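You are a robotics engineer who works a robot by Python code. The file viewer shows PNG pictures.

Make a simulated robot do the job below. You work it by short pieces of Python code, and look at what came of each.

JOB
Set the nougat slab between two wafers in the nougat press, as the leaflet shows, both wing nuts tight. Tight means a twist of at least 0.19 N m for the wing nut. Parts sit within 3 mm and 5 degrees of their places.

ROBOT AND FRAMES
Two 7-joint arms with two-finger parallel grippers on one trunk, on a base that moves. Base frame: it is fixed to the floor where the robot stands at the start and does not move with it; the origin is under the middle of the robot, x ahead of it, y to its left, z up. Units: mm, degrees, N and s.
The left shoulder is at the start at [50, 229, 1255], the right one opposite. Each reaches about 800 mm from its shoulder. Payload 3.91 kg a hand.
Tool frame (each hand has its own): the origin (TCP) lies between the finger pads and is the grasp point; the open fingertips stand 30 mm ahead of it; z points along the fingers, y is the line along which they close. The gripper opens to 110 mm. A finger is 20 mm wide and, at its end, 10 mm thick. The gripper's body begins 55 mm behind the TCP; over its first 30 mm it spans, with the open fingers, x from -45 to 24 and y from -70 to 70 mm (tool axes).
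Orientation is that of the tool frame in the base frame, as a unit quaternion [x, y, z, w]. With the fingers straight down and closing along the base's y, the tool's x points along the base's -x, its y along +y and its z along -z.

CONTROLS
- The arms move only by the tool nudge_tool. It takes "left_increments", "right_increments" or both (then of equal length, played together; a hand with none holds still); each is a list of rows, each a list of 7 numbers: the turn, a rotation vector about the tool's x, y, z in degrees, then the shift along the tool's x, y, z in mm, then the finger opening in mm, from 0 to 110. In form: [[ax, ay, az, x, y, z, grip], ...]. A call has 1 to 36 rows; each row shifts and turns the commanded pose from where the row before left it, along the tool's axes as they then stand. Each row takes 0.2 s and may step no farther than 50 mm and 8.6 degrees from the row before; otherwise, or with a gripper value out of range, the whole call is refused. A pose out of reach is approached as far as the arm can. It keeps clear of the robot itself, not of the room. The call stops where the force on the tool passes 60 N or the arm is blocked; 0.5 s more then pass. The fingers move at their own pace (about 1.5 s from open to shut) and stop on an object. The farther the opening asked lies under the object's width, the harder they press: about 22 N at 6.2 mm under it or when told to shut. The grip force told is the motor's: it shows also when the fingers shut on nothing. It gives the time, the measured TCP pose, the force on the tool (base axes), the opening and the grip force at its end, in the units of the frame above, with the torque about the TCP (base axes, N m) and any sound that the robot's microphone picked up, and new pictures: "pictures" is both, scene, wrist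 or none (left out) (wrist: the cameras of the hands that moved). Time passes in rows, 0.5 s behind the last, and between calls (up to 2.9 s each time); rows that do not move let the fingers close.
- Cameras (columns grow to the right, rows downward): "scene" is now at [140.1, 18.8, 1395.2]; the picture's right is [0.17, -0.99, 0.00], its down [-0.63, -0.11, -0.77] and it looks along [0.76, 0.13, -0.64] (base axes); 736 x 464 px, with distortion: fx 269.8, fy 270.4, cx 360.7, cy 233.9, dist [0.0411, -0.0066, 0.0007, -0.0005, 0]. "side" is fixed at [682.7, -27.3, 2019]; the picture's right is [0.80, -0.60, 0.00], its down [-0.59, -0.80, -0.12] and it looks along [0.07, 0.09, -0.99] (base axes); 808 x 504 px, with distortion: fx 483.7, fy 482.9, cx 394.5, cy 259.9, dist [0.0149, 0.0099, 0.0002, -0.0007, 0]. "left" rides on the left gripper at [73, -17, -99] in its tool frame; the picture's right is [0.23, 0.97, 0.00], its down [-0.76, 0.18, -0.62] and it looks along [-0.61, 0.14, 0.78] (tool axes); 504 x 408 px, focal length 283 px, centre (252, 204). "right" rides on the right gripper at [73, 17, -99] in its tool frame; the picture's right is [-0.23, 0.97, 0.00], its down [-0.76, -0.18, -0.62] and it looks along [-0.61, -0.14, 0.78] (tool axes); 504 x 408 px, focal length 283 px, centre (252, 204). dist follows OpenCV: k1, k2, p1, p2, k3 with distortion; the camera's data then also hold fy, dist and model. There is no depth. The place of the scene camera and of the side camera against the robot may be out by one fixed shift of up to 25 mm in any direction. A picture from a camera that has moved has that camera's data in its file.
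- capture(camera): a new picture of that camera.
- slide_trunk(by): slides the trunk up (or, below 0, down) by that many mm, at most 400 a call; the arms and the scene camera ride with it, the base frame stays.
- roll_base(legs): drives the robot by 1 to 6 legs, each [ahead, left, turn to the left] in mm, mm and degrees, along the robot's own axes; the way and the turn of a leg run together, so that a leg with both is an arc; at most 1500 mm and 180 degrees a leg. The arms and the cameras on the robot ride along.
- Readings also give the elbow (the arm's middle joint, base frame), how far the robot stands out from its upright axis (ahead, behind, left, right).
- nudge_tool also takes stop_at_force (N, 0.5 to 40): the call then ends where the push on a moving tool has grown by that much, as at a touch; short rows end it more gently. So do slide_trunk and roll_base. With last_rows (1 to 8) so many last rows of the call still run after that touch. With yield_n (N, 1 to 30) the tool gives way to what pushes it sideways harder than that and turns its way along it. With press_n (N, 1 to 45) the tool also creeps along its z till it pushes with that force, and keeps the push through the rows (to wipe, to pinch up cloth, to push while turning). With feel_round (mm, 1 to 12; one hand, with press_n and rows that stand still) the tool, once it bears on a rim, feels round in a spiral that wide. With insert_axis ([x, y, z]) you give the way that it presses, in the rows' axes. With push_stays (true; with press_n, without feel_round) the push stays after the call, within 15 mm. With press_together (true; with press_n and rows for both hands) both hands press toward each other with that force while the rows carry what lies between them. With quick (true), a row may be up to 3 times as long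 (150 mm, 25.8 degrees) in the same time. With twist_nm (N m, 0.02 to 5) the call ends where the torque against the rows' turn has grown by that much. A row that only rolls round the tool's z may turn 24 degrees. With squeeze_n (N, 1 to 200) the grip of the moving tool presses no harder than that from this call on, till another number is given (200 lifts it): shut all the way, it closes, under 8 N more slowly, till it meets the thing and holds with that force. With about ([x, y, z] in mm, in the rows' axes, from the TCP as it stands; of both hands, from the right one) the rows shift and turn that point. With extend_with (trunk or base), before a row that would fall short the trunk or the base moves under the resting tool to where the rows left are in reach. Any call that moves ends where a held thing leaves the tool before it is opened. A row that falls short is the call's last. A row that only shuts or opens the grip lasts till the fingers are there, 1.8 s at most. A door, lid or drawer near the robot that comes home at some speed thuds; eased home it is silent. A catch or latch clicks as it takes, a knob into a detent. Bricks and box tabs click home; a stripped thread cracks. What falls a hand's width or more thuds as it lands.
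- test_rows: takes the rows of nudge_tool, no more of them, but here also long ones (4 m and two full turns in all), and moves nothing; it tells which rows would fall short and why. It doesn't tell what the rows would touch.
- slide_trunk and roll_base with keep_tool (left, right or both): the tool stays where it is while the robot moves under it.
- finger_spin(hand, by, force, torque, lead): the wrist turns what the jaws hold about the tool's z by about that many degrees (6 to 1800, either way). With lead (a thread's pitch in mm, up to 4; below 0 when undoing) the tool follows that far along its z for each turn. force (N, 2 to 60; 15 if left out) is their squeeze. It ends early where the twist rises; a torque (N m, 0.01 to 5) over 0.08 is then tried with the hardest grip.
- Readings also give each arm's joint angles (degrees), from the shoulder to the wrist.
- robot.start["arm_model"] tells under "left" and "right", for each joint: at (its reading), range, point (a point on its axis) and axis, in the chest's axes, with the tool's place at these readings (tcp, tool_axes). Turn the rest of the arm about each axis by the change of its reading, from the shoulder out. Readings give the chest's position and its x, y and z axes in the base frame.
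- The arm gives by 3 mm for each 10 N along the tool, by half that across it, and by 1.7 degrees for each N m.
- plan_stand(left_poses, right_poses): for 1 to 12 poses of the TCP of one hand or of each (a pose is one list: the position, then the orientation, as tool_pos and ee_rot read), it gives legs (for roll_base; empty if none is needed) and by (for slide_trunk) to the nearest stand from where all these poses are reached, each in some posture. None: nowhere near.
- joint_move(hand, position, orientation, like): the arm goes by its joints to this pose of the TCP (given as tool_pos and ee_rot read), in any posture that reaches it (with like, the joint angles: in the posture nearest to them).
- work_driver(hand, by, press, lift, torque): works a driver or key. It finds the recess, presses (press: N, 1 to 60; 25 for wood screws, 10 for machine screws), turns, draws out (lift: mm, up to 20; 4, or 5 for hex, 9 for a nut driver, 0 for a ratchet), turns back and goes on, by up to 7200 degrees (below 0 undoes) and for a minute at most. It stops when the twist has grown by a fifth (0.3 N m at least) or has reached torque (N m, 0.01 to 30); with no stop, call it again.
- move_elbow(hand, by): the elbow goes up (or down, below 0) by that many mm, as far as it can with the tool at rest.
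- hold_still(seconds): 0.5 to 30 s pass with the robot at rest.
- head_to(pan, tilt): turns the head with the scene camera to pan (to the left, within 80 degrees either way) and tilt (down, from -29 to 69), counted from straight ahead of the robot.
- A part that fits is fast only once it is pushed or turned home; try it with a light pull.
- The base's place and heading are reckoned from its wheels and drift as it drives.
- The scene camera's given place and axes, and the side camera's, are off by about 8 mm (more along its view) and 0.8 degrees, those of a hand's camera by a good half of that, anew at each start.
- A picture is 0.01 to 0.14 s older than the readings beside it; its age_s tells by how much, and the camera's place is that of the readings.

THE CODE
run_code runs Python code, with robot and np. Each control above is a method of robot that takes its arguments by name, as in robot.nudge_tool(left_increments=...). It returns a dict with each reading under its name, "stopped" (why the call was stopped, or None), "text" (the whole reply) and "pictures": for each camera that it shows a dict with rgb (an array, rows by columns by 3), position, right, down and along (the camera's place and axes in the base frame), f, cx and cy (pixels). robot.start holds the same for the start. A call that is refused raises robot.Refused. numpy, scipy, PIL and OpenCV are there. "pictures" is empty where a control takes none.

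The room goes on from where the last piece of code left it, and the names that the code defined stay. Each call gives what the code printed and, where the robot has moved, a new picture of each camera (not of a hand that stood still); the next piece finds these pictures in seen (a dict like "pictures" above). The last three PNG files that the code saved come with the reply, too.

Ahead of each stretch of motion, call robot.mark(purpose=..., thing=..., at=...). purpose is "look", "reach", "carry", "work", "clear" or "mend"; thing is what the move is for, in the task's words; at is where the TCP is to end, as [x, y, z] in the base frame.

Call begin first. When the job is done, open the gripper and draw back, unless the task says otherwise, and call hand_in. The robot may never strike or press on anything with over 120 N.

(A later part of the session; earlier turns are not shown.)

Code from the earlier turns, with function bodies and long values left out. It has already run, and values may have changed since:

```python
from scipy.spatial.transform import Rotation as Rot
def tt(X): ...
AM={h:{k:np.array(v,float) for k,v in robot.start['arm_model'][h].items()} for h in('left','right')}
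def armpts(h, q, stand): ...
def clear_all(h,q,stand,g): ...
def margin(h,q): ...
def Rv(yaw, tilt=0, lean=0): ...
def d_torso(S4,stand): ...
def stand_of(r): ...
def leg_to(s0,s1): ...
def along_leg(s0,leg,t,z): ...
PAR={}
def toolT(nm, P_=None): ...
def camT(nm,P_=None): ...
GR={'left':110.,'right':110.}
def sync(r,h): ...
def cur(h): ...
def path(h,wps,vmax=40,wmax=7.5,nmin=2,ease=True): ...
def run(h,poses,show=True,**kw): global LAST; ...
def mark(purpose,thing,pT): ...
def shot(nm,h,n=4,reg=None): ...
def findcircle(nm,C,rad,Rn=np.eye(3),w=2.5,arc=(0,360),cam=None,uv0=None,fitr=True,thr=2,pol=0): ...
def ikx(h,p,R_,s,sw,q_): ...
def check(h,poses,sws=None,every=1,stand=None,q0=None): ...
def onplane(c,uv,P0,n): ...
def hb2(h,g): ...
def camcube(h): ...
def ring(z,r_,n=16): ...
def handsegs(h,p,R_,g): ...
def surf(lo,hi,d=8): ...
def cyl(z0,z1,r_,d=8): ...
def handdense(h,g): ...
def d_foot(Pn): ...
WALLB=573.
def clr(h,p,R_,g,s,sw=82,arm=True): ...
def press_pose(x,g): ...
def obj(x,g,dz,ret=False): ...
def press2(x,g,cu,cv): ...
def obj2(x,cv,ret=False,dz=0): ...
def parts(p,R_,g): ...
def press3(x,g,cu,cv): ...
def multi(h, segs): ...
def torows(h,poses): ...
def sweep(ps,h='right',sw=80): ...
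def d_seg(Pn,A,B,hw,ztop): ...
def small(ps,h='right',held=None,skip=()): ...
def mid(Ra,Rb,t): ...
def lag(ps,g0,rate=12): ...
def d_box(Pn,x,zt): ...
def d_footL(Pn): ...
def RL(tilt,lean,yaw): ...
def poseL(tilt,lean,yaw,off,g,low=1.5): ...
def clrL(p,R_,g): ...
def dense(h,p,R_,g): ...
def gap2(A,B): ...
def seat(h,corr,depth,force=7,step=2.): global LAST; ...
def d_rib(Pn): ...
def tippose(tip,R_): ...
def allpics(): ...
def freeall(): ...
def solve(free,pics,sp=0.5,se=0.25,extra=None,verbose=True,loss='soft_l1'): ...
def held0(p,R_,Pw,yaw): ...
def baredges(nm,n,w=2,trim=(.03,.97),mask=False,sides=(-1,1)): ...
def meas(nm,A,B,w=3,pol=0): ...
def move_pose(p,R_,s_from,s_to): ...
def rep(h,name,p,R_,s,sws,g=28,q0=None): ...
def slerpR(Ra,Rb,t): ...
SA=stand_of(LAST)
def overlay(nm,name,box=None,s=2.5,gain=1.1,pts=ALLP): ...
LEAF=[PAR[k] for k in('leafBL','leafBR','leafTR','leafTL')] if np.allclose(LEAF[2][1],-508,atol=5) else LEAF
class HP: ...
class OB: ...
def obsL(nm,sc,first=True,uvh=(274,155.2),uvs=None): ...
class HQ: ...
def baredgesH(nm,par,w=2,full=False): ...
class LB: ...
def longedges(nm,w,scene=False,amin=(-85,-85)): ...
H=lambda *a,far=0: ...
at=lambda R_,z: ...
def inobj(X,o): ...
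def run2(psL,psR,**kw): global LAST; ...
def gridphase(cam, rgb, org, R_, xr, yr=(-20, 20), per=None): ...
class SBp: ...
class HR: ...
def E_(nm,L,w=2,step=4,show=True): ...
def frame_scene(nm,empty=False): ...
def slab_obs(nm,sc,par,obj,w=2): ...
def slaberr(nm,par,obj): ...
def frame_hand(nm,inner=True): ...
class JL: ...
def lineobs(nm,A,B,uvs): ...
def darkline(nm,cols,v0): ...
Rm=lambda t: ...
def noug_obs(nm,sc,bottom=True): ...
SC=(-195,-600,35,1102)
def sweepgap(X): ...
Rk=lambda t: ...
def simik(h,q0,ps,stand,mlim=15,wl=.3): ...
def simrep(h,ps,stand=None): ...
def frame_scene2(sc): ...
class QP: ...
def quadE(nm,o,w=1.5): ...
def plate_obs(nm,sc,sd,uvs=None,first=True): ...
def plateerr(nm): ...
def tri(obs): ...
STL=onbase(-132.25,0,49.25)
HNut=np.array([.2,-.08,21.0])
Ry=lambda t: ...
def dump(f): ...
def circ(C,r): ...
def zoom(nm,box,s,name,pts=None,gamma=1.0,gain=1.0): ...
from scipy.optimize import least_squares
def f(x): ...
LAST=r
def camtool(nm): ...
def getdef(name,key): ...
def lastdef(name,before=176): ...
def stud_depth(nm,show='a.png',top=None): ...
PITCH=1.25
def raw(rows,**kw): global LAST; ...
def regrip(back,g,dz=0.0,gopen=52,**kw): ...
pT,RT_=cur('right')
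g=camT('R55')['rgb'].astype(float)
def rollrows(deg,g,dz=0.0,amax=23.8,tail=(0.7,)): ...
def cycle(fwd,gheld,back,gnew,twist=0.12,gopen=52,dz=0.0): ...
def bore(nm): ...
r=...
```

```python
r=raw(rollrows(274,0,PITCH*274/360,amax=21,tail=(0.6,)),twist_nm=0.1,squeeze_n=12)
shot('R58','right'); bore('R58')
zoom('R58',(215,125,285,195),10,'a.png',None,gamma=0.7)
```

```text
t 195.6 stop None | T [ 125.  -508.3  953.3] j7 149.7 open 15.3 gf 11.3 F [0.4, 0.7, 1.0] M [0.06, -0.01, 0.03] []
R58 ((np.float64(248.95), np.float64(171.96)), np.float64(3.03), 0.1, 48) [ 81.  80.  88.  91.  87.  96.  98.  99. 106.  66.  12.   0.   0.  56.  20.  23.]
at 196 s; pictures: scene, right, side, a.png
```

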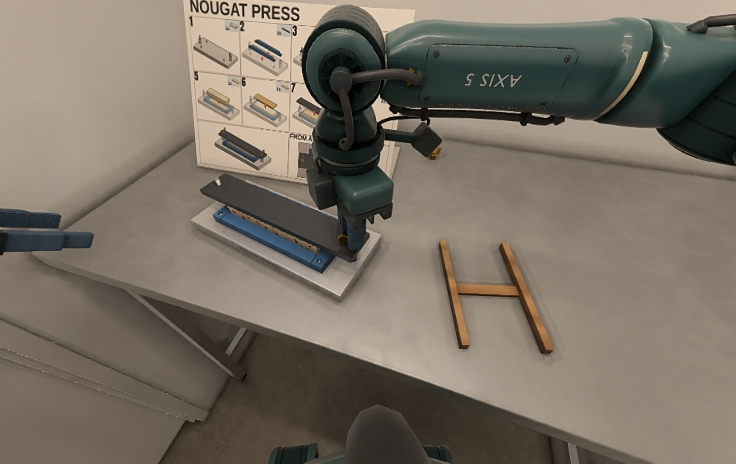

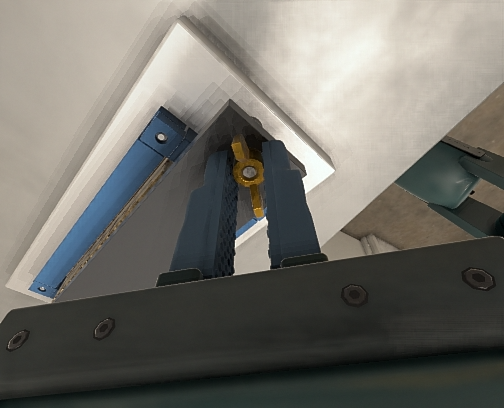

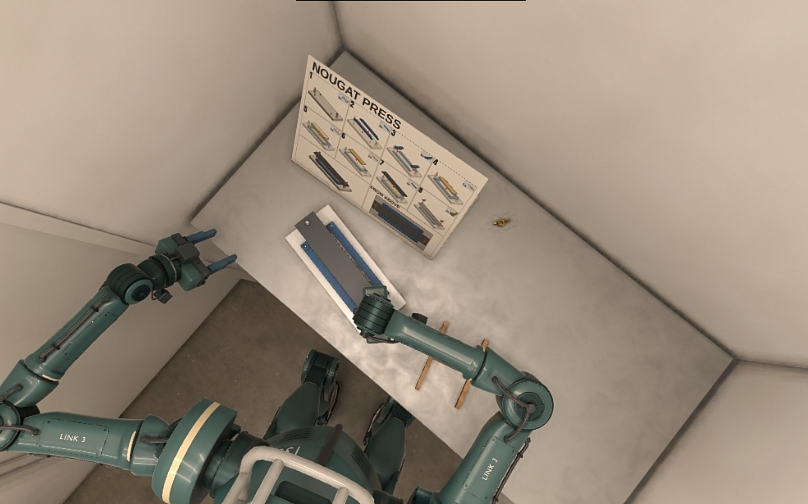

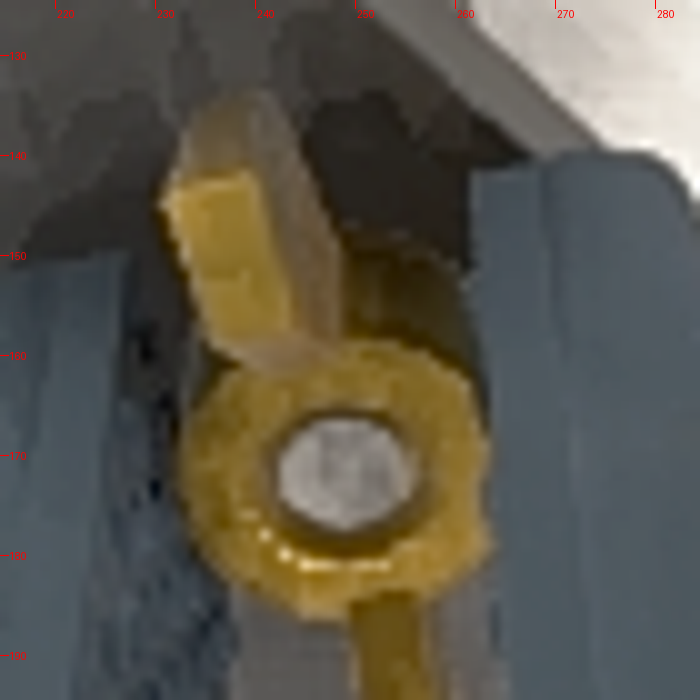

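```python
r=regrip(183,0,squeeze_n=12)
if 14<r['right_opening']<17:
    r=raw(rollrows(185,0,PITCH*185/360,amax=14,tail=(0.7,)),twist_nm=0.1)
    print([l for l in r['text'].split('\n') if not l.startswith('left')])
shot('R59','right'); bore('R59')
zoom('R59',(215,125,285,195),10,'a.png',None,gamma=0.7)
```

```text
t 200.7 stop None | T [ 125.  -508.3  953.4] j7 -32.9 open 15.4 gf 10.6 F [-0.1, -0.4, 0.6] M [-0.02, 0.0, 0.03] []
t 202.5 stop stopped in row 7 (right hand): the torque grew by the amount asked; the commanded pose is now the measured one | T [ 124.3 -509.2  952.7] j7 37.5 open 14.6 gf 10.8 F [0.6, -0.2, 0.1] M [-0.01, 0.06, -0.05] []
['time: 202.5', 'right_tool_pos: [640.7, 12.3, 952.7]', 'right_ee_rot: [0.757, 0.653, 0.0, 0.0]', 'right_wrist_force: [0.6, -0.2, 0.1]', 'right_torque: [-0.01, 0.06, -0.05]', 'right_opening: 14.6', 'right_finger_force: 10.8', 'right_joint angles: [92.4, 13.7, -85.3, 100.1, -86.8, 94.8, 37.5]', 'right_elbow: [766.8, -257.9, 1118.4]', "right joints allow a turn about the tool's z of: [130.0, -210.0]", 'trunk travel left (down, up): [-322.0, 181.0]', 'robot x, y, heading: [316.8, -208.3, 32.2]', 'stands out: [480.0, 295.0, 588.0, 333.0]', 'chest position: [315.8, -209.3, 1102.8]', 'chest axes: [[0.8445, 0.5356, 0.0], [-0.5356, 0.8445, 0.0], [0.0, 0.0, 1.0]]', 'head pan, tilt: [0.0, 48.1]', 'stops so far: 1', 'stopped in row 7 (right hand): the torque grew by the amount asked; the commanded pose is now the measured one']
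R59 ((np.float64(248.86), np.float64(172.4)), np.float64(3.05), 0.1, 48) [81. 72. 70. 74. 72. 73. 71. 75. 77. 81. 16.  5.  0. 10. 46. 17.]
at 203 s; pictures: scene, right, side, a.png
```

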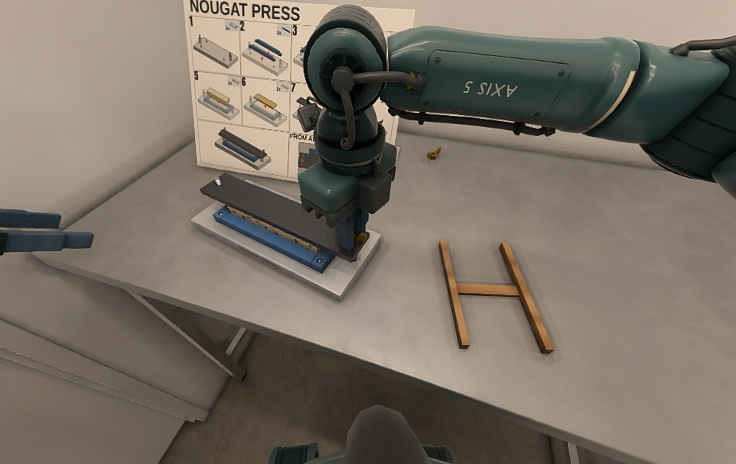

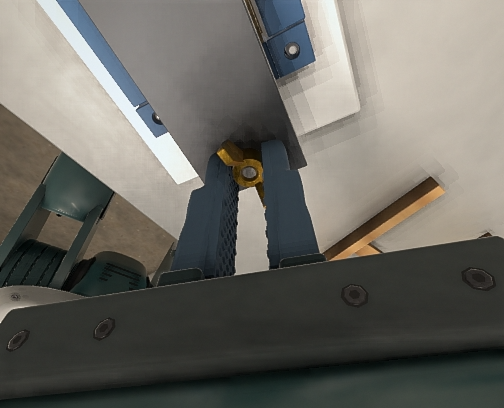

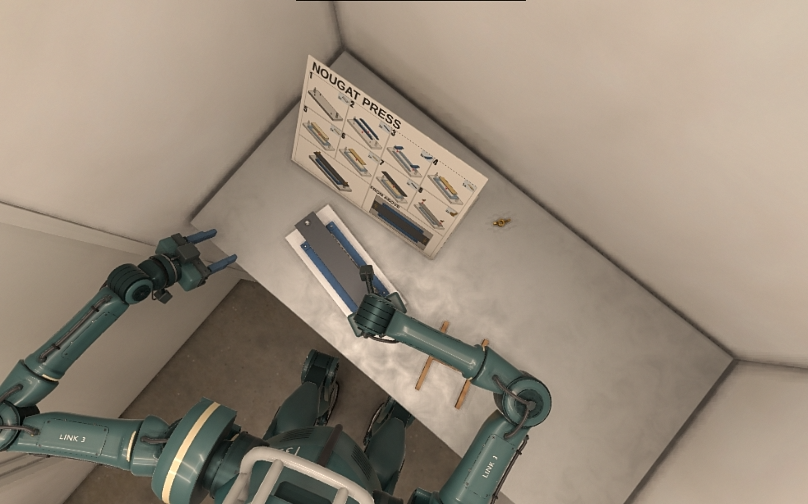

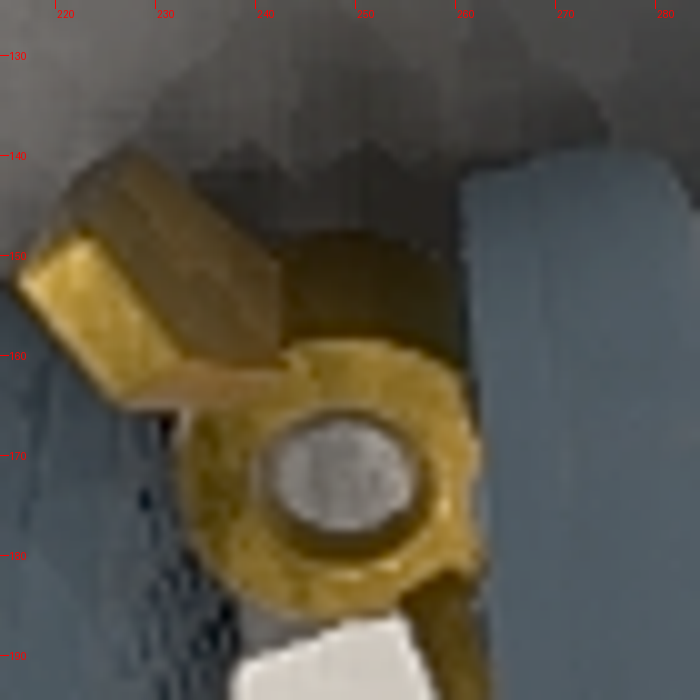

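```python
pT,RT_=cur('right')
mark('work','tighten the right wing nut',pT)
r=raw([[0,0,1.0,0,0,0,0]]*33+[[0,0,0,0,0,0,0]]*3,twist_nm=0.27,squeeze_n=200)
print([l for l in r['text'].split('\n') if not l.startswith('left')])
shot('R60','right'); bore('R60')
zoom('R60',(205,125,295,225),8,'a.png',None,gamma=0.7)
zoom('R59',(205,125,295,225),8,'b.png',None,gamma=0.7)
```

```text
t 215.4 stop None | T [ 124.  -509.1  952.6] j7 70.0 open 14.2 gf 22.2 F [0.3, -0.7, -0.2] M [-0.06, 0.01, 0.08] []
['time: 215.4', 'right_tool_pos: [640.4, 12.4, 952.6]', 'right_ee_rot: [0.91, 0.415, 0.0, 0.0]', 'right_wrist_force: [0.3, -0.7, -0.2]', 'right_mean force: [0.39, 0.14, 0.26]', 'right_torque: [-0.06, 0.01, 0.08]', 'right_opening: 14.2', 'right_finger_force: 22.2', 'right_joint angles: [92.8, 13.7, -85.8, 100.1, -86.5, 94.3, 70.0]', 'right_elbow: [769.6, -256.8, 1119.3]', "right joints allow a turn about the tool's z of: [100.0, -240.0]", 'trunk travel left (down, up): [-322.0, 181.0]', 'robot x, y, heading: [316.8, -208.3, 32.2]', 'stands out: [494.0, 295.0, 588.0, 333.0]', 'chest position: [315.8, -209.3, 1102.8]', 'chest axes: [[0.8445, 0.5356, 0.0], [-0.5356, 0.8445, 0.0], [0.0, 0.0, 1.0]]', 'head pan, tilt: [0.0, 48.1]', 'stops so far: 1']
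R60 ((np.float64(248.99), np.float64(172.37)), np.float64(3.06), 0.08, 48) [152. 145. 159. 144. 149. 154. 156. 154. 165. 179.  36.   2.   0.   6. 108.  67.]
at 215 s; pictures: scene, right, side, a.png, b.png
```

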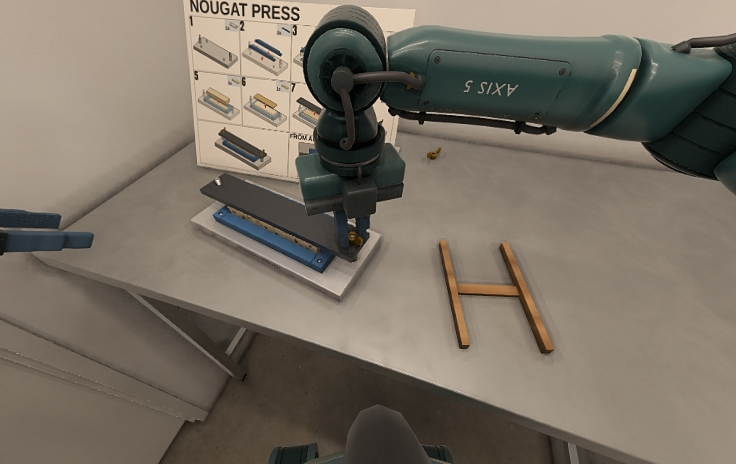

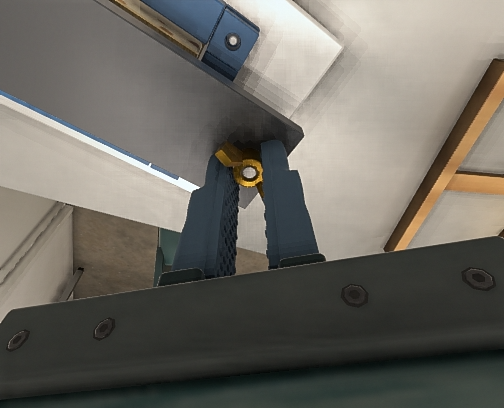

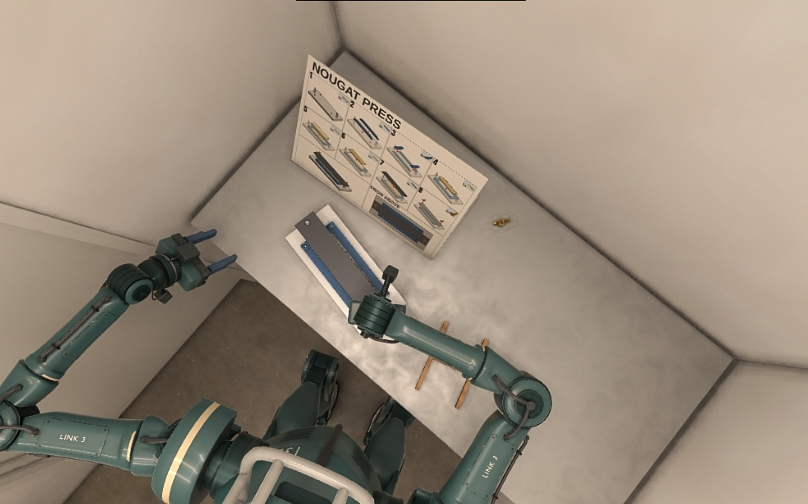

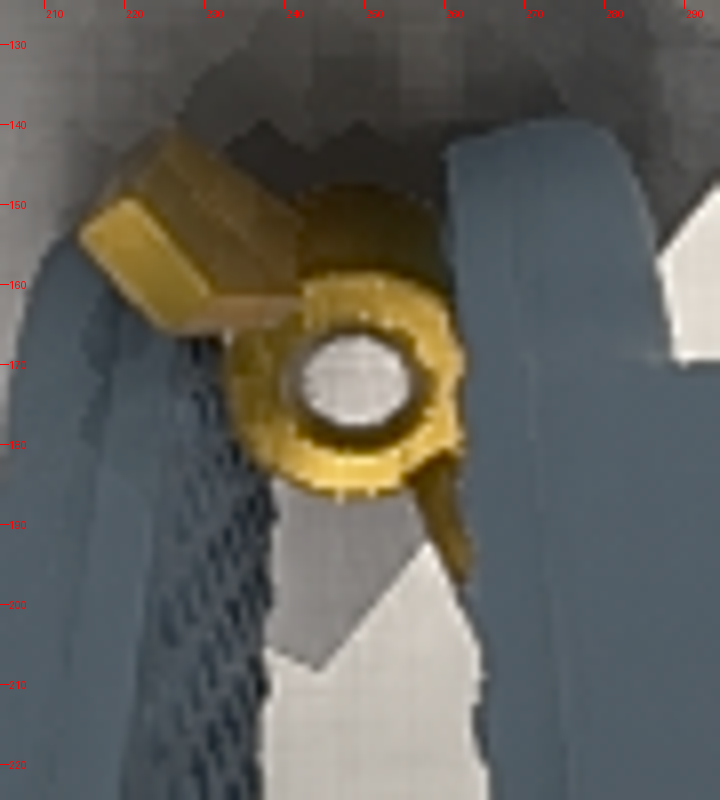

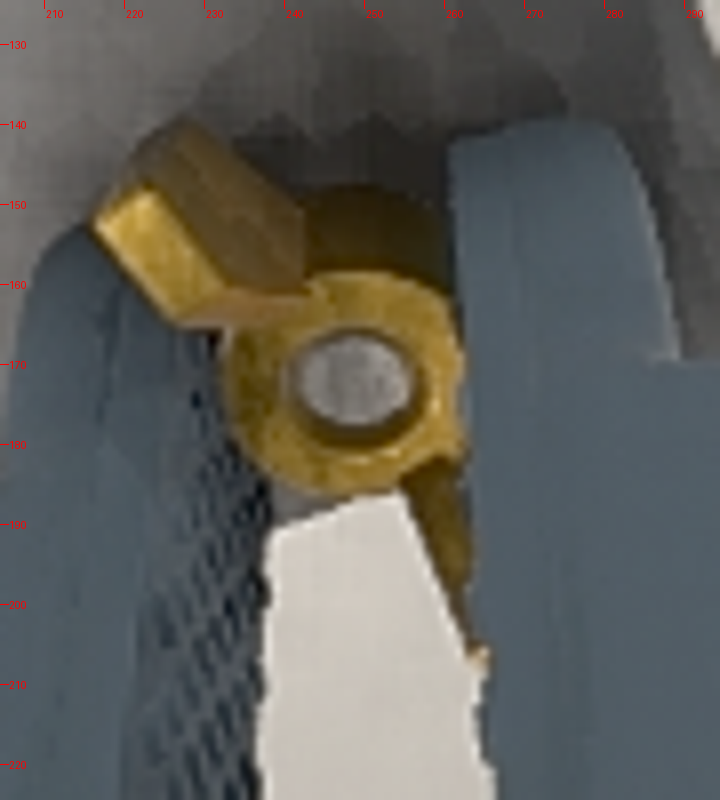

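```python
M=[]
for i in range(4):
    r=robot.hold_still(seconds=0.5); M.append(r['right_torque'])
print(np.array(M),np.mean(M,0)); print([l for l in r['text'].split('\n') if l.startswith('right')][:6]); LAST=r
```

```text
[[ 0.03 -0.03  0.08]
 [ 0.01 -0.04  0.05]
 [ 0.02 -0.01  0.01]
 [-0.02 -0.05  0.07]] [ 0.01 -0.03  0.05]
['right_tool_pos: [640.4, 12.4, 952.6]', 'right_ee_rot: [0.91, 0.415, 0.0, 0.0]', 'right_wrist_force: [0.2, 0.2, -0.2]', 'right_mean force: [0.14, -0.28, 0.13]', 'right_torque: [-0.02, -0.05, 0.07]', 'right_opening: 14.2']
at 217 s; pictures: scene, side
```

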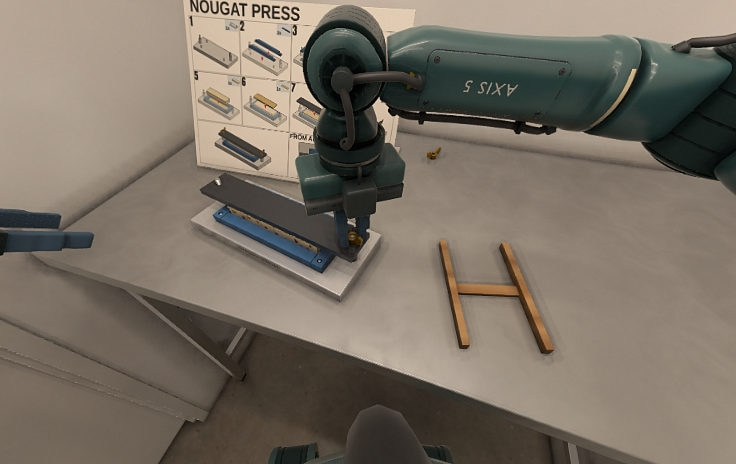

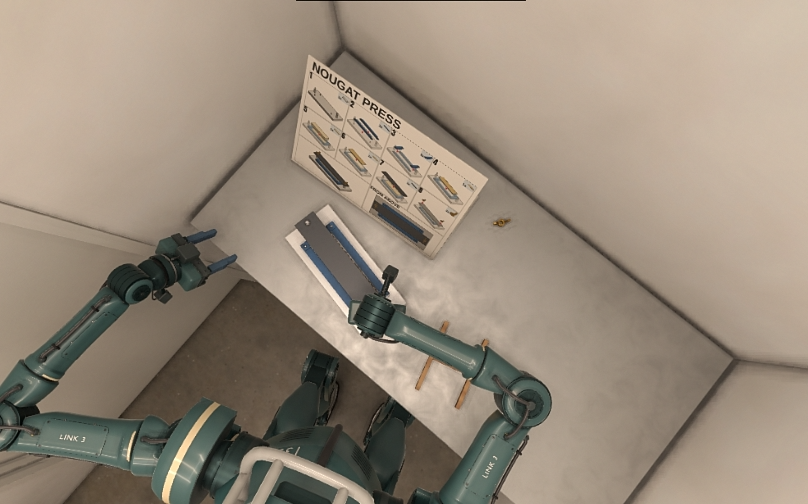

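```python
r=raw([[0,0,2.2,0,0,0.008,0]]*36,twist_nm=0.24)
print([l for l in r['text'].split('\n') if not l.startswith('left')])
shot('R61','right'); bore('R61')
zoom('R61',(205,125,295,225),8,'a.png',None,gamma=0.7)
```

```text
t 222.1 stop stopped in row 14 (right hand): the torque grew by the amount asked; the commanded pose is now the measured one | T [ 123.9 -508.8  952.6] j7 96.5 open 14.2 gf 21.7 F [-0.6, -0.5, 0.5] M [-0.04, 0.03, -0.05] []
['time: 222.1', 'right_tool_pos: [640.3, 12.6, 952.6]', 'right_ee_rot: [0.981, 0.194, 0.0, 0.0]', 'right_wrist_force: [-0.6, -0.5, 0.5]', 'right_torque: [-0.04, 0.03, -0.05]', 'right_opening: 14.2', 'right_finger_force: 21.7', 'right_joint angles: [93.2, 13.7, -86.2, 100.0, -86.2, 93.9, 96.5]', 'right_elbow: [765.9, -260.0, 1120.9]', "right joints allow a turn about the tool's z of: [70.0, -260.0]", 'trunk travel left (down, up): [-322.0, 181.0]', 'robot x, y, heading: [316.8, -208.3, 32.2]', 'stands out: [490.0, 295.0, 588.0, 333.0]', 'chest position: [315.7, -209.3, 1102.8]', 'chest axes: [[0.8445, 0.5356, 0.0], [-0.5356, 0.8445, 0.0], [0.0, 0.0, 1.0]]', 'head pan, tilt: [0.0, 48.1]', 'stops so far: 1', 'stopped in row 14 (right hand): the torque grew by the amount asked; the commanded pose is now the measured one']
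R61 ((np.float64(248.94), np.float64(172.45)), np.float64(3.08), 0.09, 48) [195. 184. 180. 175. 172. 176. 178. 183. 190. 212.  44.   3.   0.   0. 101.  63.]
at 222 s; pictures: scene, right, side, a.png
```

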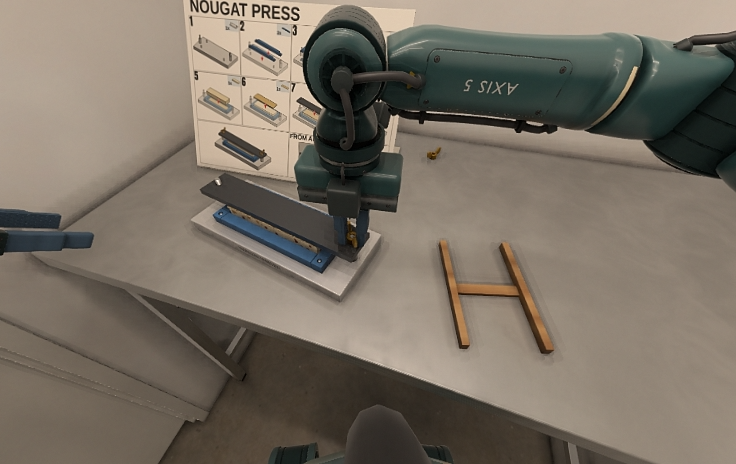

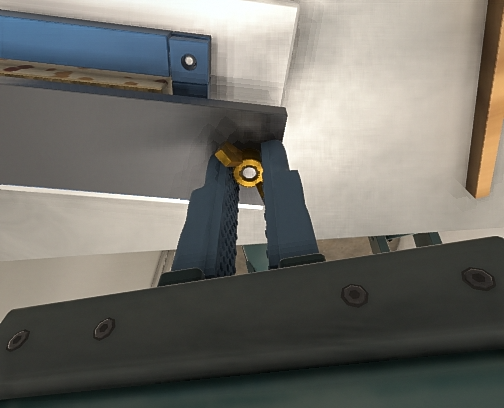

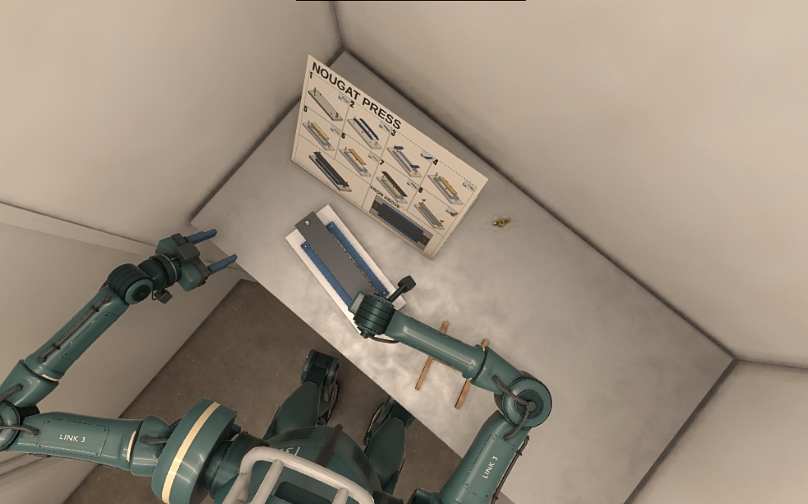

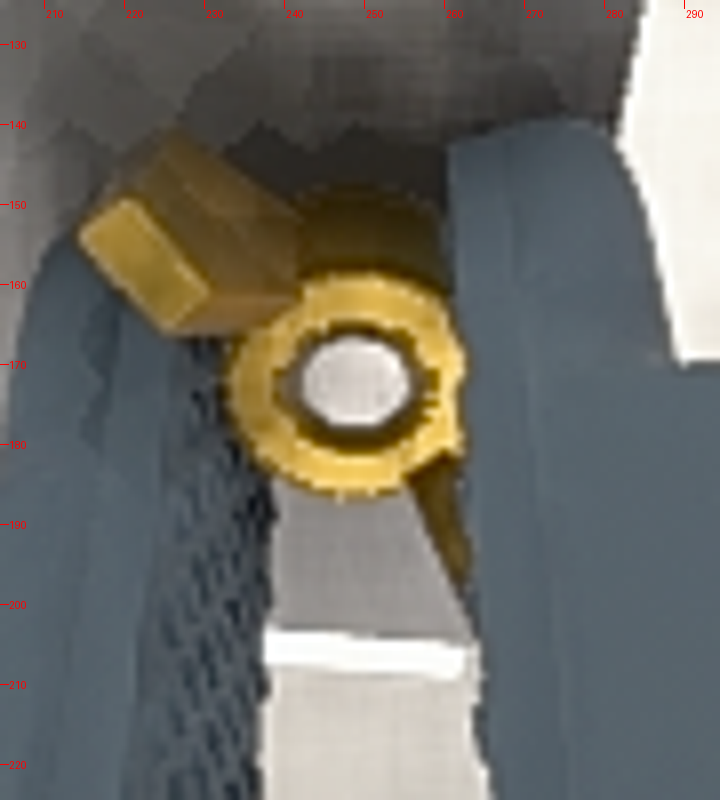

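```python
r=raw([[0,0,1.5,0,0,0.005,0]]*24,twist_nm=0.34)
print([l for l in r['text'].split('\n') if not l.startswith('left')])
shot('R62','right'); bore('R62')
zoom('R62',(205,125,295,225),8,'a.png',None,gamma=0.7)
```

```text
t 226.7 stop stopped in row 13 (right hand): the torque grew by the amount asked; the commanded pose is now the measured one | T [ 124.3 -508.8  952.6] j7 112.9 open 14.3 gf 22.0 F [-0.6, 0.1, 0.3] M [0.02, -0.01, 0.03] []
['time: 226.7', 'right_tool_pos: [640.6, 12.7, 952.6]', 'right_ee_rot: [0.999, 0.053, 0.0, -0.001]', 'right_wrist_force: [-0.6, 0.1, 0.3]', 'right_torque: [0.02, -0.01, 0.03]', 'right_opening: 14.3', 'right_finger_force: 22.0', 'right_joint angles: [93.5, 13.7, -86.5, 100.0, -86.0, 93.6, 112.9]', 'right_elbow: [769.1, -260.5, 1122.8]', "right joints allow a turn about the tool's z of: [60.0, -280.0]", 'trunk travel left (down, up): [-322.0, 181.0]', 'robot x, y, heading: [316.8, -208.3, 32.2]', 'stands out: [477.0, 295.0, 588.0, 333.0]', 'chest position: [315.8, -209.3, 1102.8]', 'chest axes: [[0.8445, 0.5356, 0.0], [-0.5356, 0.8445, 0.0], [0.0, 0.0, 1.0]]', 'head pan, tilt: [0.0, 48.1]', 'stops so far: 1', 'stopped in row 13 (right hand): the torque grew by the amount asked; the commanded pose is now the measured one']
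R62 ((np.float64(249.06), np.float64(172.95)), np.float64(3.07), 0.09, 48) [150. 137. 122. 116. 121. 123. 133. 133. 134. 146. 105.  16.   0.   0.  57.  52.]
at 227 s; pictures: scene, right, side, a.png
```

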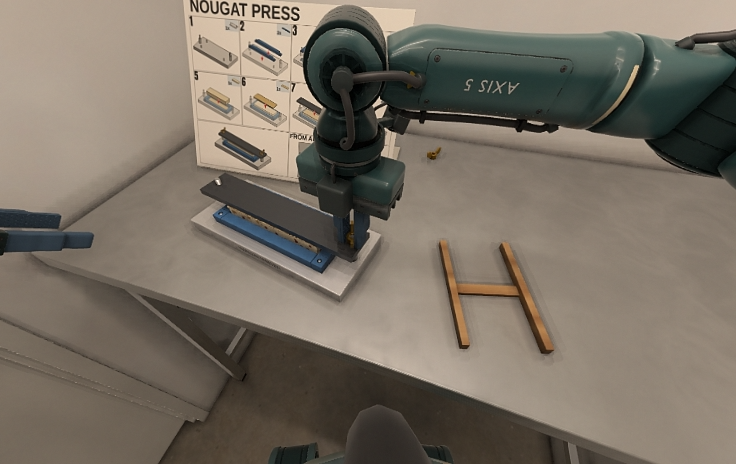

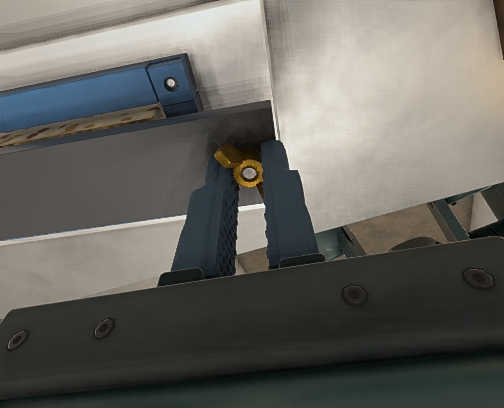

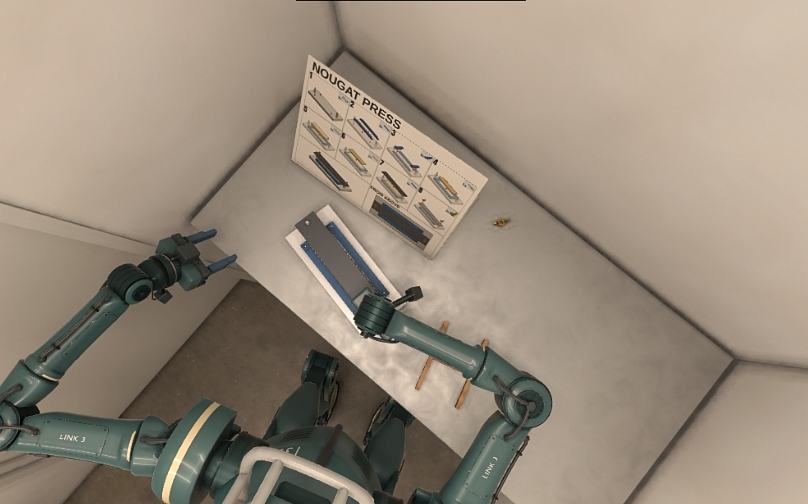

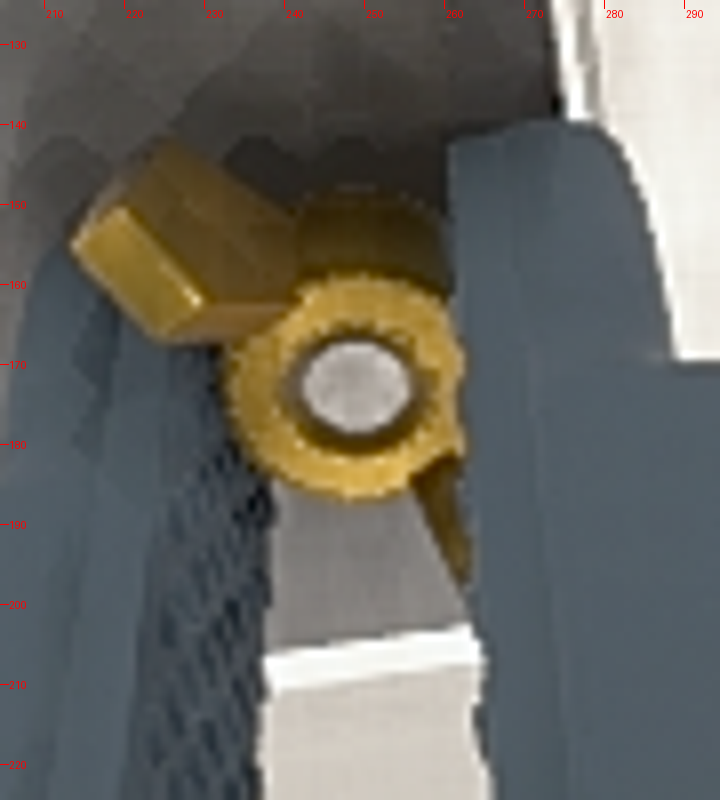

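```python
for n in ['ik_all','ika','clear_pts','clr','stand_of','along_leg','simik','handpts','swivel','rep','Rv','frame_scene2','autoedges','solve','brief','run2']:
    res=lastdef(n); print('##',n,res[0] if res else None); print(res[1] if res else '')
print(SC, stand_of(LAST), PAR['nutA'], LEAF, WALLB)
pT,RT_=cur('right'); print(pT,np.degrees(np.arctan2(-RT_[1,0],-RT_[0,0])))
print(cur('left'))
```

```text
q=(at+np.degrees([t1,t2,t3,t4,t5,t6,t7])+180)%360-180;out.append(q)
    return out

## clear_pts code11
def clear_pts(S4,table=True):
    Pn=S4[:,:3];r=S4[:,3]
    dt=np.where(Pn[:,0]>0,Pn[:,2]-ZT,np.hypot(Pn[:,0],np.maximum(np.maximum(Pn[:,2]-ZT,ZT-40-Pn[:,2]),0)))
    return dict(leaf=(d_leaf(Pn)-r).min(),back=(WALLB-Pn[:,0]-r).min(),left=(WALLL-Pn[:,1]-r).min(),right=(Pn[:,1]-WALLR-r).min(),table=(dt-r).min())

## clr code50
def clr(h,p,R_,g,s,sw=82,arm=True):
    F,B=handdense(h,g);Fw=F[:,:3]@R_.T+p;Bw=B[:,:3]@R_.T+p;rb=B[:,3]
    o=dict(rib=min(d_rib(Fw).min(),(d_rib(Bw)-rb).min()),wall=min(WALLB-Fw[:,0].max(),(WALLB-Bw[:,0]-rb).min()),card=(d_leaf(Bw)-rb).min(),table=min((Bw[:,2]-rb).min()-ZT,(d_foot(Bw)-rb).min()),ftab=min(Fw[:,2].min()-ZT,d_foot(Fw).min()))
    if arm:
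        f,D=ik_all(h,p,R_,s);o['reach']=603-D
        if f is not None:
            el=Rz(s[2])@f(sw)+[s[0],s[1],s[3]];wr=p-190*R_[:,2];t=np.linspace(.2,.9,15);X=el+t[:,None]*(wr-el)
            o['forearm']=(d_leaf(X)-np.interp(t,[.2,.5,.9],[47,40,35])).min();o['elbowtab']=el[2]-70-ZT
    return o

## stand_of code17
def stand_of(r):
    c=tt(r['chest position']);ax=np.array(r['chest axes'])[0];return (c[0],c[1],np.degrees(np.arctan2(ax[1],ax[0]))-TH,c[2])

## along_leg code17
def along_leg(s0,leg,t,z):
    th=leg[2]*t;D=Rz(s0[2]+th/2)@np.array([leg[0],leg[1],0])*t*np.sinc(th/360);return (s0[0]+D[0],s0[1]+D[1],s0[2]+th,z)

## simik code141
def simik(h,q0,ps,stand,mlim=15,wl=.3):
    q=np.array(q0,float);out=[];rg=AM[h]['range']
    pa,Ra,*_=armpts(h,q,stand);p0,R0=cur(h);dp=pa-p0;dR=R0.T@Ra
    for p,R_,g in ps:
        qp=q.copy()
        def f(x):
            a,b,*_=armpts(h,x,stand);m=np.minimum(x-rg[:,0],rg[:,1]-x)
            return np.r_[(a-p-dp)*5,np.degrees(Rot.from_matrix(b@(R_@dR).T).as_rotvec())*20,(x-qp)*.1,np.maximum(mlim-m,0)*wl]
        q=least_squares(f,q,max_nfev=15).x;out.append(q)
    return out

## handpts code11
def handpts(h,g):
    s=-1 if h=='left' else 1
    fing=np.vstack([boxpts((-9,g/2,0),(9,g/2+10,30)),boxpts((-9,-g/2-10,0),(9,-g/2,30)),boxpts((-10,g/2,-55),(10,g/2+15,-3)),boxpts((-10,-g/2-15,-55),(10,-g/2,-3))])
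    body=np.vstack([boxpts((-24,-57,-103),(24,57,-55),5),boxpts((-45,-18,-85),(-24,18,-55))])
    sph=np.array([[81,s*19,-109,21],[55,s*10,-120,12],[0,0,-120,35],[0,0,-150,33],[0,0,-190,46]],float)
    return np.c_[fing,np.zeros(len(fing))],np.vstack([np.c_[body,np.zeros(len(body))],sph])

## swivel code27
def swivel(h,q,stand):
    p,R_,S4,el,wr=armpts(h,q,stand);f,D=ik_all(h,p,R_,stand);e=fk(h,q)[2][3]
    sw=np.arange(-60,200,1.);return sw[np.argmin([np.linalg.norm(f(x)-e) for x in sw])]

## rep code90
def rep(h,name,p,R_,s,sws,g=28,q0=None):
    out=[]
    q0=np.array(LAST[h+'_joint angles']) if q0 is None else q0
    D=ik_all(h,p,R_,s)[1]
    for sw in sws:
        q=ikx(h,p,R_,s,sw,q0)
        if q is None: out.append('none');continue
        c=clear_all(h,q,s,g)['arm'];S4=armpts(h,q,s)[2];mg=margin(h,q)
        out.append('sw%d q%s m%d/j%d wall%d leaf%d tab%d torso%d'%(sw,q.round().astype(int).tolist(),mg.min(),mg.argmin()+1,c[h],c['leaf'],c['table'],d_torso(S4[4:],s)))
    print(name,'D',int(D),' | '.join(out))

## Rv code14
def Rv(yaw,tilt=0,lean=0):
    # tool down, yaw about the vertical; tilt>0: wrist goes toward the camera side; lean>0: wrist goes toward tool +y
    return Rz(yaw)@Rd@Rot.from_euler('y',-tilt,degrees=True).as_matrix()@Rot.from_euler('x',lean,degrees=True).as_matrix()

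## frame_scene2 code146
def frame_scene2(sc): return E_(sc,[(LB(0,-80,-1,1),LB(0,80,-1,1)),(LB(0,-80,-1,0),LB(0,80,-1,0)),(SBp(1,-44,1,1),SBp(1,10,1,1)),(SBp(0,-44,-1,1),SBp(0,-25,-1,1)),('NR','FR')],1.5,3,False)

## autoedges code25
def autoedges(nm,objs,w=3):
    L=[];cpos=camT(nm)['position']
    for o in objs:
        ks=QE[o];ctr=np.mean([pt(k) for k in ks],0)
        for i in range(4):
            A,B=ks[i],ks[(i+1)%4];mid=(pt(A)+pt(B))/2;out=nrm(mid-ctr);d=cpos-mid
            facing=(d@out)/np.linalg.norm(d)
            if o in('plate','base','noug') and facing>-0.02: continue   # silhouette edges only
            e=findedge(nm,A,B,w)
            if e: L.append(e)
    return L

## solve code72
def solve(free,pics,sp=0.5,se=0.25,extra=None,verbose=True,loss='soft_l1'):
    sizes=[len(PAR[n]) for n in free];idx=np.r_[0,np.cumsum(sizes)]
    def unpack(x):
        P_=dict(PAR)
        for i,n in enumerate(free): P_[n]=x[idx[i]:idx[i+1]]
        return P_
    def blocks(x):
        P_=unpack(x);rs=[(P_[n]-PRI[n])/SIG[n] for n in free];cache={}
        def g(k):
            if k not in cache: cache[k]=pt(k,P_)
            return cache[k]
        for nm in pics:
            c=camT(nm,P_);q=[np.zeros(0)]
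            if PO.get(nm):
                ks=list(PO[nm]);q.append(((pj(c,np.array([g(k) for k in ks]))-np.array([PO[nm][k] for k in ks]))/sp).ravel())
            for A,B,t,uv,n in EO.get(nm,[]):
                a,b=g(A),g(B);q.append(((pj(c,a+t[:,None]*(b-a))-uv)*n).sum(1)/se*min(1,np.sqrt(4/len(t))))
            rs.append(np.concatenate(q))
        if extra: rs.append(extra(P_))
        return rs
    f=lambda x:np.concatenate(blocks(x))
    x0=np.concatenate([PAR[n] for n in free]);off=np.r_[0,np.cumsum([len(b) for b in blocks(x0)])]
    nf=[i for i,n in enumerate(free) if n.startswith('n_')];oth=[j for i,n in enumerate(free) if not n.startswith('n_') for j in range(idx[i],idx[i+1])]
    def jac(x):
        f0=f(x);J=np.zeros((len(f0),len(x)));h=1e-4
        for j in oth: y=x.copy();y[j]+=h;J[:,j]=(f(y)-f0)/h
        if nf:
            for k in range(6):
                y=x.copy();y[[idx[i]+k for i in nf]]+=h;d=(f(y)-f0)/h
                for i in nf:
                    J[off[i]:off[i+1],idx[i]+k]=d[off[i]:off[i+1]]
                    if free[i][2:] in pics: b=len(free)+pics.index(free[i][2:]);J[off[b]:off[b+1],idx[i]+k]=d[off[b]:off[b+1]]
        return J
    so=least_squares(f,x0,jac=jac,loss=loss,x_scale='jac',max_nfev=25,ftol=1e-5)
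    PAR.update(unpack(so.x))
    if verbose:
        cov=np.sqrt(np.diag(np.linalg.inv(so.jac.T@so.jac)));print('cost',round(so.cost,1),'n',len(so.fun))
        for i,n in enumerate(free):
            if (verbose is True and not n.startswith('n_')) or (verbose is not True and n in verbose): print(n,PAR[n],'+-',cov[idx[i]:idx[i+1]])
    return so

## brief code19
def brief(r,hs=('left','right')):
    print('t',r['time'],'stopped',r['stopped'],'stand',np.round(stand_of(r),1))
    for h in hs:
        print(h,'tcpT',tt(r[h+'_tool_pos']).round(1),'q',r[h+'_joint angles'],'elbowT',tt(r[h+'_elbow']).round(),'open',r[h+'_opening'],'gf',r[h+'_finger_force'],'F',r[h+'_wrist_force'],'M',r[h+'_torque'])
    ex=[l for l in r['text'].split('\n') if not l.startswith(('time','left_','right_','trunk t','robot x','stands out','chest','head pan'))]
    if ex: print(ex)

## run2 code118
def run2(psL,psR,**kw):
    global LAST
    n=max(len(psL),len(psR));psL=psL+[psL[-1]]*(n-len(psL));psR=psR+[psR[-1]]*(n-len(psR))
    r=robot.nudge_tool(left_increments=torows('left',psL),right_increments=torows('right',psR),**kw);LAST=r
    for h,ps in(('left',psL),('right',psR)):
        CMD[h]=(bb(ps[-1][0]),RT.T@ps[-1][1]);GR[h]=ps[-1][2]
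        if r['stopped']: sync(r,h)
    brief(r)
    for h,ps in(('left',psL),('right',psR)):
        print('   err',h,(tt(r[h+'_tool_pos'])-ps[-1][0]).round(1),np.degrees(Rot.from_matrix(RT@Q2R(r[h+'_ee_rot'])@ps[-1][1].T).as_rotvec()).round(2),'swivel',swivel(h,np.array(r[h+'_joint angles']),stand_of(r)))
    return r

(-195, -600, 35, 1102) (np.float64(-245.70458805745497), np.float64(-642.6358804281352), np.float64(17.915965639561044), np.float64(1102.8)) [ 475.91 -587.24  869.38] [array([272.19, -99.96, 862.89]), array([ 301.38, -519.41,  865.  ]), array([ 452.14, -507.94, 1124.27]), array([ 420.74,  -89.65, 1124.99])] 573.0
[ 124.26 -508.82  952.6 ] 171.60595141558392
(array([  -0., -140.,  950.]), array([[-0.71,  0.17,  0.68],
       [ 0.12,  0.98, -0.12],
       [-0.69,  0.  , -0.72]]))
at 227 s; pictures: none, as the robot has not moved
```

```python
sB=stand_of(LAST); sC=(SC[0],SC[1],SC[2],sB[3])
pA=np.array([475.9,-587.2,890.3]); pS=np.array([STL[0],STL[1],952.5]); pS2=np.array([STL[0],STL[1],975.])
for nm,s in (('B',sB),('C',sC)):
    print(nm)
    rep('right','nutA -38',pA,Rv(-38),s,[70,85,100],g=30)
    rep('right','nutA 142',pA,Rv(142),s,[70,85,100],g=30)
    rep('right','nutA hi',pA+[0,0,60],Rv(-38),s,[85],g=30)
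    rep('right','studL',pS,Rv(73),s,[70,85,100],g=50)
    rep('right','studL hi',pS2,Rv(73),s,[85],g=50)
for yaw in (-38,142):
    print(yaw,clr('right',pA,Rv(yaw),30,sC))
print([ (yaw,{k:int(v) for k,v in clr('right',pS,Rv(yaw),52,sC).items() if k in('card','forearm','rib')}) for yaw in range(73,-240,-30)])
```

```text
B
nutA -38 D 656 none | none | none
nutA 142 D 656 none | none | none
nutA hi D 657 none
studL D 670 none | none | none
studL hi D 672 none
C
nutA -38 D 527 sw70 q[71, 46, -60, 68, -108, 99, -90] m15/j6 wall318 leaf69 tab110 torso201 | sw85 q[82, 49, -80, 68, -97, 92, -89] m23/j6 wall310 leaf69 tab146 torso207 | sw100 q[93, 49, -100, 68, -85, 84, -88] m31/j6 wall311 leaf69 tab184 torso207
nutA 142 D 527 sw70 q[71, 47, -60, 68, -108, 99, 90] m15/j6 wall318 leaf69 tab110 torso201 | sw85 q[82, 49, -80, 68, -97, 92, 91] m23/j6 wall310 leaf69 tab146 torso207 | sw100 q[93, 49, -100, 68, -85, 84, 92] m31/j6 wall311 leaf69 tab184 torso207
nutA hi D 528 sw85 q[90, 49, -82, 68, -93, 97, -88] m18/j6 wall312 leaf68 tab177 torso207
studL D 548 sw70 q[84, -6, -70, 60, -106, 104, -155] m11/j6 wall381 leaf127 tab147 torso101 | sw85 q[90, -4, -82, 60, -94, 97, -154] m18/j7 wall381 leaf139 tab180 torso105 | sw100 q[97, -4, -94, 60, -81, 90, -154] m17/j7 wall381 leaf156 tab189 torso104
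studL hi D 550 sw85 q[93, -5, -81, 59, -92, 99, -154] m16/j6 wall381 leaf146 tab189 torso104
-38 {'rib': np.float64(71.59859314505847), 'wall': np.float64(43.710699295201835), 'card': np.float64(11.706268823297679), 'table': np.float64(85.75572750305537), 'ftab': np.float64(0.7557275030553683), 'reach': np.float64(75.18856114250809), 'forearm': np.float64(68.72600257338576), 'elbowtab': np.float64(140.33410491241898)}
142 {'rib': np.float64(110.51181307015875), 'wall': np.float64(21.800677847588304), 'card': np.float64(41.121832164468216), 'table': np.float64(85.75572750305537), 'ftab': np.float64(0.7557275030553683), 'reach': np.float64(75.18856114250809), 'forearm': np.float64(68.72600257338576), 'elbowtab': np.float64(140.33410491241898)}
[(73, {'rib': 952, 'card': 109, 'forearm': 162}), (43, {'rib': 952, 'card': 115, 'forearm': 162}), (13, {'rib': 952, 'card': 124, 'forearm': 162}), (-17, {'rib': 952, 'card': 123, 'forearm': 162}), (-47, {'rib': 952, 'card': 111, 'forearm': 162}), (-77, {'rib': 952, 'card': 111, 'forearm': 162}), (-107, {'rib': 952, 'card': 109, 'forearm': 162}), (-137, {'rib': 952, 'card': 106, 'forearm': 162}), (-167, {'rib': 952, 'card': 101, 'forearm': 162}), (-197, {'rib': 952, 'card': 110, 'forearm': 162}), (-227, {'rib': 952, 'card': 111, 'forearm': 162})]
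at 227 s; pictures: none, as the robot has not moved
```

```python
print('SA',SA)
leg=leg_to(sB,sC); print(leg)
def simkeep(h,q0,p,R_,s0,leg,n=8):
    q=np.array(q0,float); rg=AM[h]['range']; out=[]
    for t_ in np.linspace(0,1,n+1):
        s=along_leg(s0,leg,t_,s0[3]); qp=q.copy()
        def f_(x):
            a,b,*_=armpts(h,x,s); m=np.minimum(x-rg[:,0],rg[:,1]-x)
            return np.r_[(a-p)*5,np.degrees(Rot.from_matrix(b@R_.T).as_rotvec())*20,(x-qp)*.1,np.maximum(15-m,0)*.3]
        q=least_squares(f_,q,max_nfev=30).x
        c=clear_all(h,q,s,60)['arm']; el=armpts(h,q,s)[3]
        out.append(q)
        print(h,round(t_,2),q.round().astype(int).tolist(),'m',int(margin(h,q).min()),{k:int(v) for k,v in c.items()},'el',el.round(),'torso',int(d_torso(armpts(h,q,s)[2][4:],s)))
    return out
pL,RL_=cur('left')
QL=simkeep('left',LAST['left_joint angles'],pL,RL_,sB,leg,4)
pM=np.array([215.,-610,1000])
q0=ikx('right',pM,Rv(140),sB,88,np.array(LAST['right_joint angles'])); print(q0)
QR=simkeep('right',q0,pM,Rv(140),sB,leg,4)
for yaw in (-38,-28,-23,-18,142,132,127,122):
    print(yaw,[{k:int(v) for k,v in clr('right',pA+[0,0,dz],Rv(yaw),30,sC).items() if k in('card','wall','rib','forearm')} for dz in (0,40,80)])
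```

```text
SA (np.float64(-175.5287792983106), np.float64(-582.4877617085256), np.float64(27.175341836954146), np.float64(1098.1))
[64.62905672392881, 15.637124573533868, 17.084034360438956]
left 0.0 [60, 108, -70, 124, 107, -35, -19] m 20 {'leaf': 455, 'back': 698, 'left': 68, 'right': 730, 'table': 248} el [-423. -144. 1149.] torso 235
left 0.25 [60, 103, -67, 125, 102, -37, -16] m 19 {'leaf': 454, 'back': 698, 'left': 59, 'right': 737, 'table': 247} el [-426. -135. 1136.] torso 239
left 0.5 [60, 98, -66, 125, 98, -40, -12] m 18 {'leaf': 454, 'back': 698, 'left': 50, 'right': 744, 'table': 246} el [-428. -126. 1122.] torso 241
left 0.75 [61, 92, -65, 126, 95, -43, -9] m 17 {'leaf': 453, 'back': 698, 'left': 42, 'right': 750, 'table': 245} el [-430. -117. 1107.] torso 242
left 1.0 [62, 86, -64, 127, 92, -45, -7] m 17 {'leaf': 453, 'back': 699, 'left': 34, 'right': 756, 'table': 244} el [-430. -109. 1092.] torso 240
[ 96.65  32.25 -82.72  99.52 -82.56  99.7  126.18]
right 0.0 [97, 32, -83, 100, -83, 100, 126] m 15 {'leaf': 235, 'back': 327, 'left': 598, 'right': 223, 'table': 201} el [ 176. -903. 1137.] torso 180
right 0.25 [97, 40, -82, 108, -81, 100, 131] m 14 {'leaf': 233, 'back': 305, 'left': 598, 'right': 221, 'table': 198} el [ 200. -905. 1135.] torso 194
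right 0.5 [97, 49, -82, 116, -80, 100, 135] m 14 {'leaf': 231, 'back': 284, 'left': 598, 'right': 221, 'table': 194} el [ 221. -905. 1134.] torso 206
right 0.75 [98, 57, -82, 123, -78, 100, 138] m 14 {'leaf': 230, 'back': 266, 'left': 598, 'right': 222, 'table': 192} el [ 238. -904. 1132.] torso 216
right 1.0 [100, 66, -82, 130, -76, 101, 141] m 13 {'leaf': 229, 'back': 253, 'left': 598, 'right': 224, 'table': 189} el [ 251. -902. 1130.] torso 203
-38 [{'rib': 71, 'wall': 43, 'card': 11, 'forearm': 68}, {'rib': 71, 'wall': 43, 'card': 0, 'forearm': 67}, {'rib': 71, 'wall': 43, 'card': 0, 'forearm': 71}]
-28 [{'rib': 81, 'wall': 49, 'card': 11, 'forearm': 68}, {'rib': 81, 'wall': 49, 'card': 0, 'forearm': 67}, {'rib': 81, 'wall': 49, 'card': 7, 'forearm': 71}]
-23 [{'rib': 87, 'wall': 49, 'card': 11, 'forearm': 68}, {'rib': 87, 'wall': 49, 'card': 4, 'forearm': 67}, {'rib': 87, 'wall': 49, 'card': 13, 'forearm': 71}]
-18 [{'rib': 93, 'wall': 49, 'card': 11, 'forearm': 68}, {'rib': 93, 'wall': 49, 'card': 13, 'forearm': 67}, {'rib': 93, 'wall': 49, 'card': 20, 'forearm': 71}]
142 [{'rib': 110, 'wall': 21, 'card': 41, 'forearm': 68}, {'rib': 114, 'wall': 21, 'card': 35, 'forearm': 67}, {'rib': 118, 'wall': 21, 'card': 42, 'forearm': 71}]
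132 [{'rib': 117, 'wall': 35, 'card': 41, 'forearm': 68}, {'rib': 118, 'wall': 35, 'card': 35, 'forearm': 67}, {'rib': 120, 'wall': 35, 'card': 42, 'forearm': 71}]
127 [{'rib': 117, 'wall': 37, 'card': 41, 'forearm': 68}, {'rib': 117, 'wall': 37, 'card': 35, 'forearm': 67}, {'rib': 119, 'wall': 37, 'card': 42, 'forearm': 71}]
122 [{'rib': 116, 'wall': 36, 'card': 41, 'forearm': 68}, {'rib': 117, 'wall': 36, 'card': 35, 'forearm': 67}, {'rib': 120, 'wall': 36, 'card': 42, 'forearm': 71}]
at 227 s; pictures: none, as the robot has not moved
```

```python
pT,RT_=cur('right')
pM=np.array([215.,-612,1000])
mark('clear','right wing nut',pM)
GR['right']=30
ps=[(pT,RT_,30)]+path('right',[(pT+[0,0,34],RT_,30),(pM,Rv(138),30)],vmax=30,wmax=7.5)
print(len(ps),[np.round(p_[0]).tolist() for p_ in ps])
r=run('right',ps)
shot('R63','right'); shot('C29','scene'); shot('S_x','side',reg=0)
```

```text
10 [[124.0, -509.0, 953.0], [124.0, -509.0, 963.0], [124.0, -509.0, 982.0], [126.0, -510.0, 990.0], [133.0, -519.0, 994.0], [146.0, -533.0, 996.0], [164.0, -554.0, 998.0], [187.0, -580.0, 1000.0], [206.0, -601.0, 1000.0], [215.0, -612.0, 1000.0]]
t 229.4 stopped None stand [-245.7 -642.5   17.9 1102.8]
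right tcpT [ 215.7 -612.7 1000.5] q [97.5, 32.6, -83.7, 99.4, -81.7, 99.1, 127.6] elbowT [ 179. -908. 1138.] open 30.3 gf 0.0 F [0.6, 0.1, 0.0] M [-0.01, 0.01, -0.02]
["right joints allow a turn about the tool's z of: [40.0, -300.0]", 'stops so far: 1']
   err [ 0.7 -0.7  0.5] [0.01 0.26 0.13] swivel 88.0
at 229 s; pictures: scene, right, side
```

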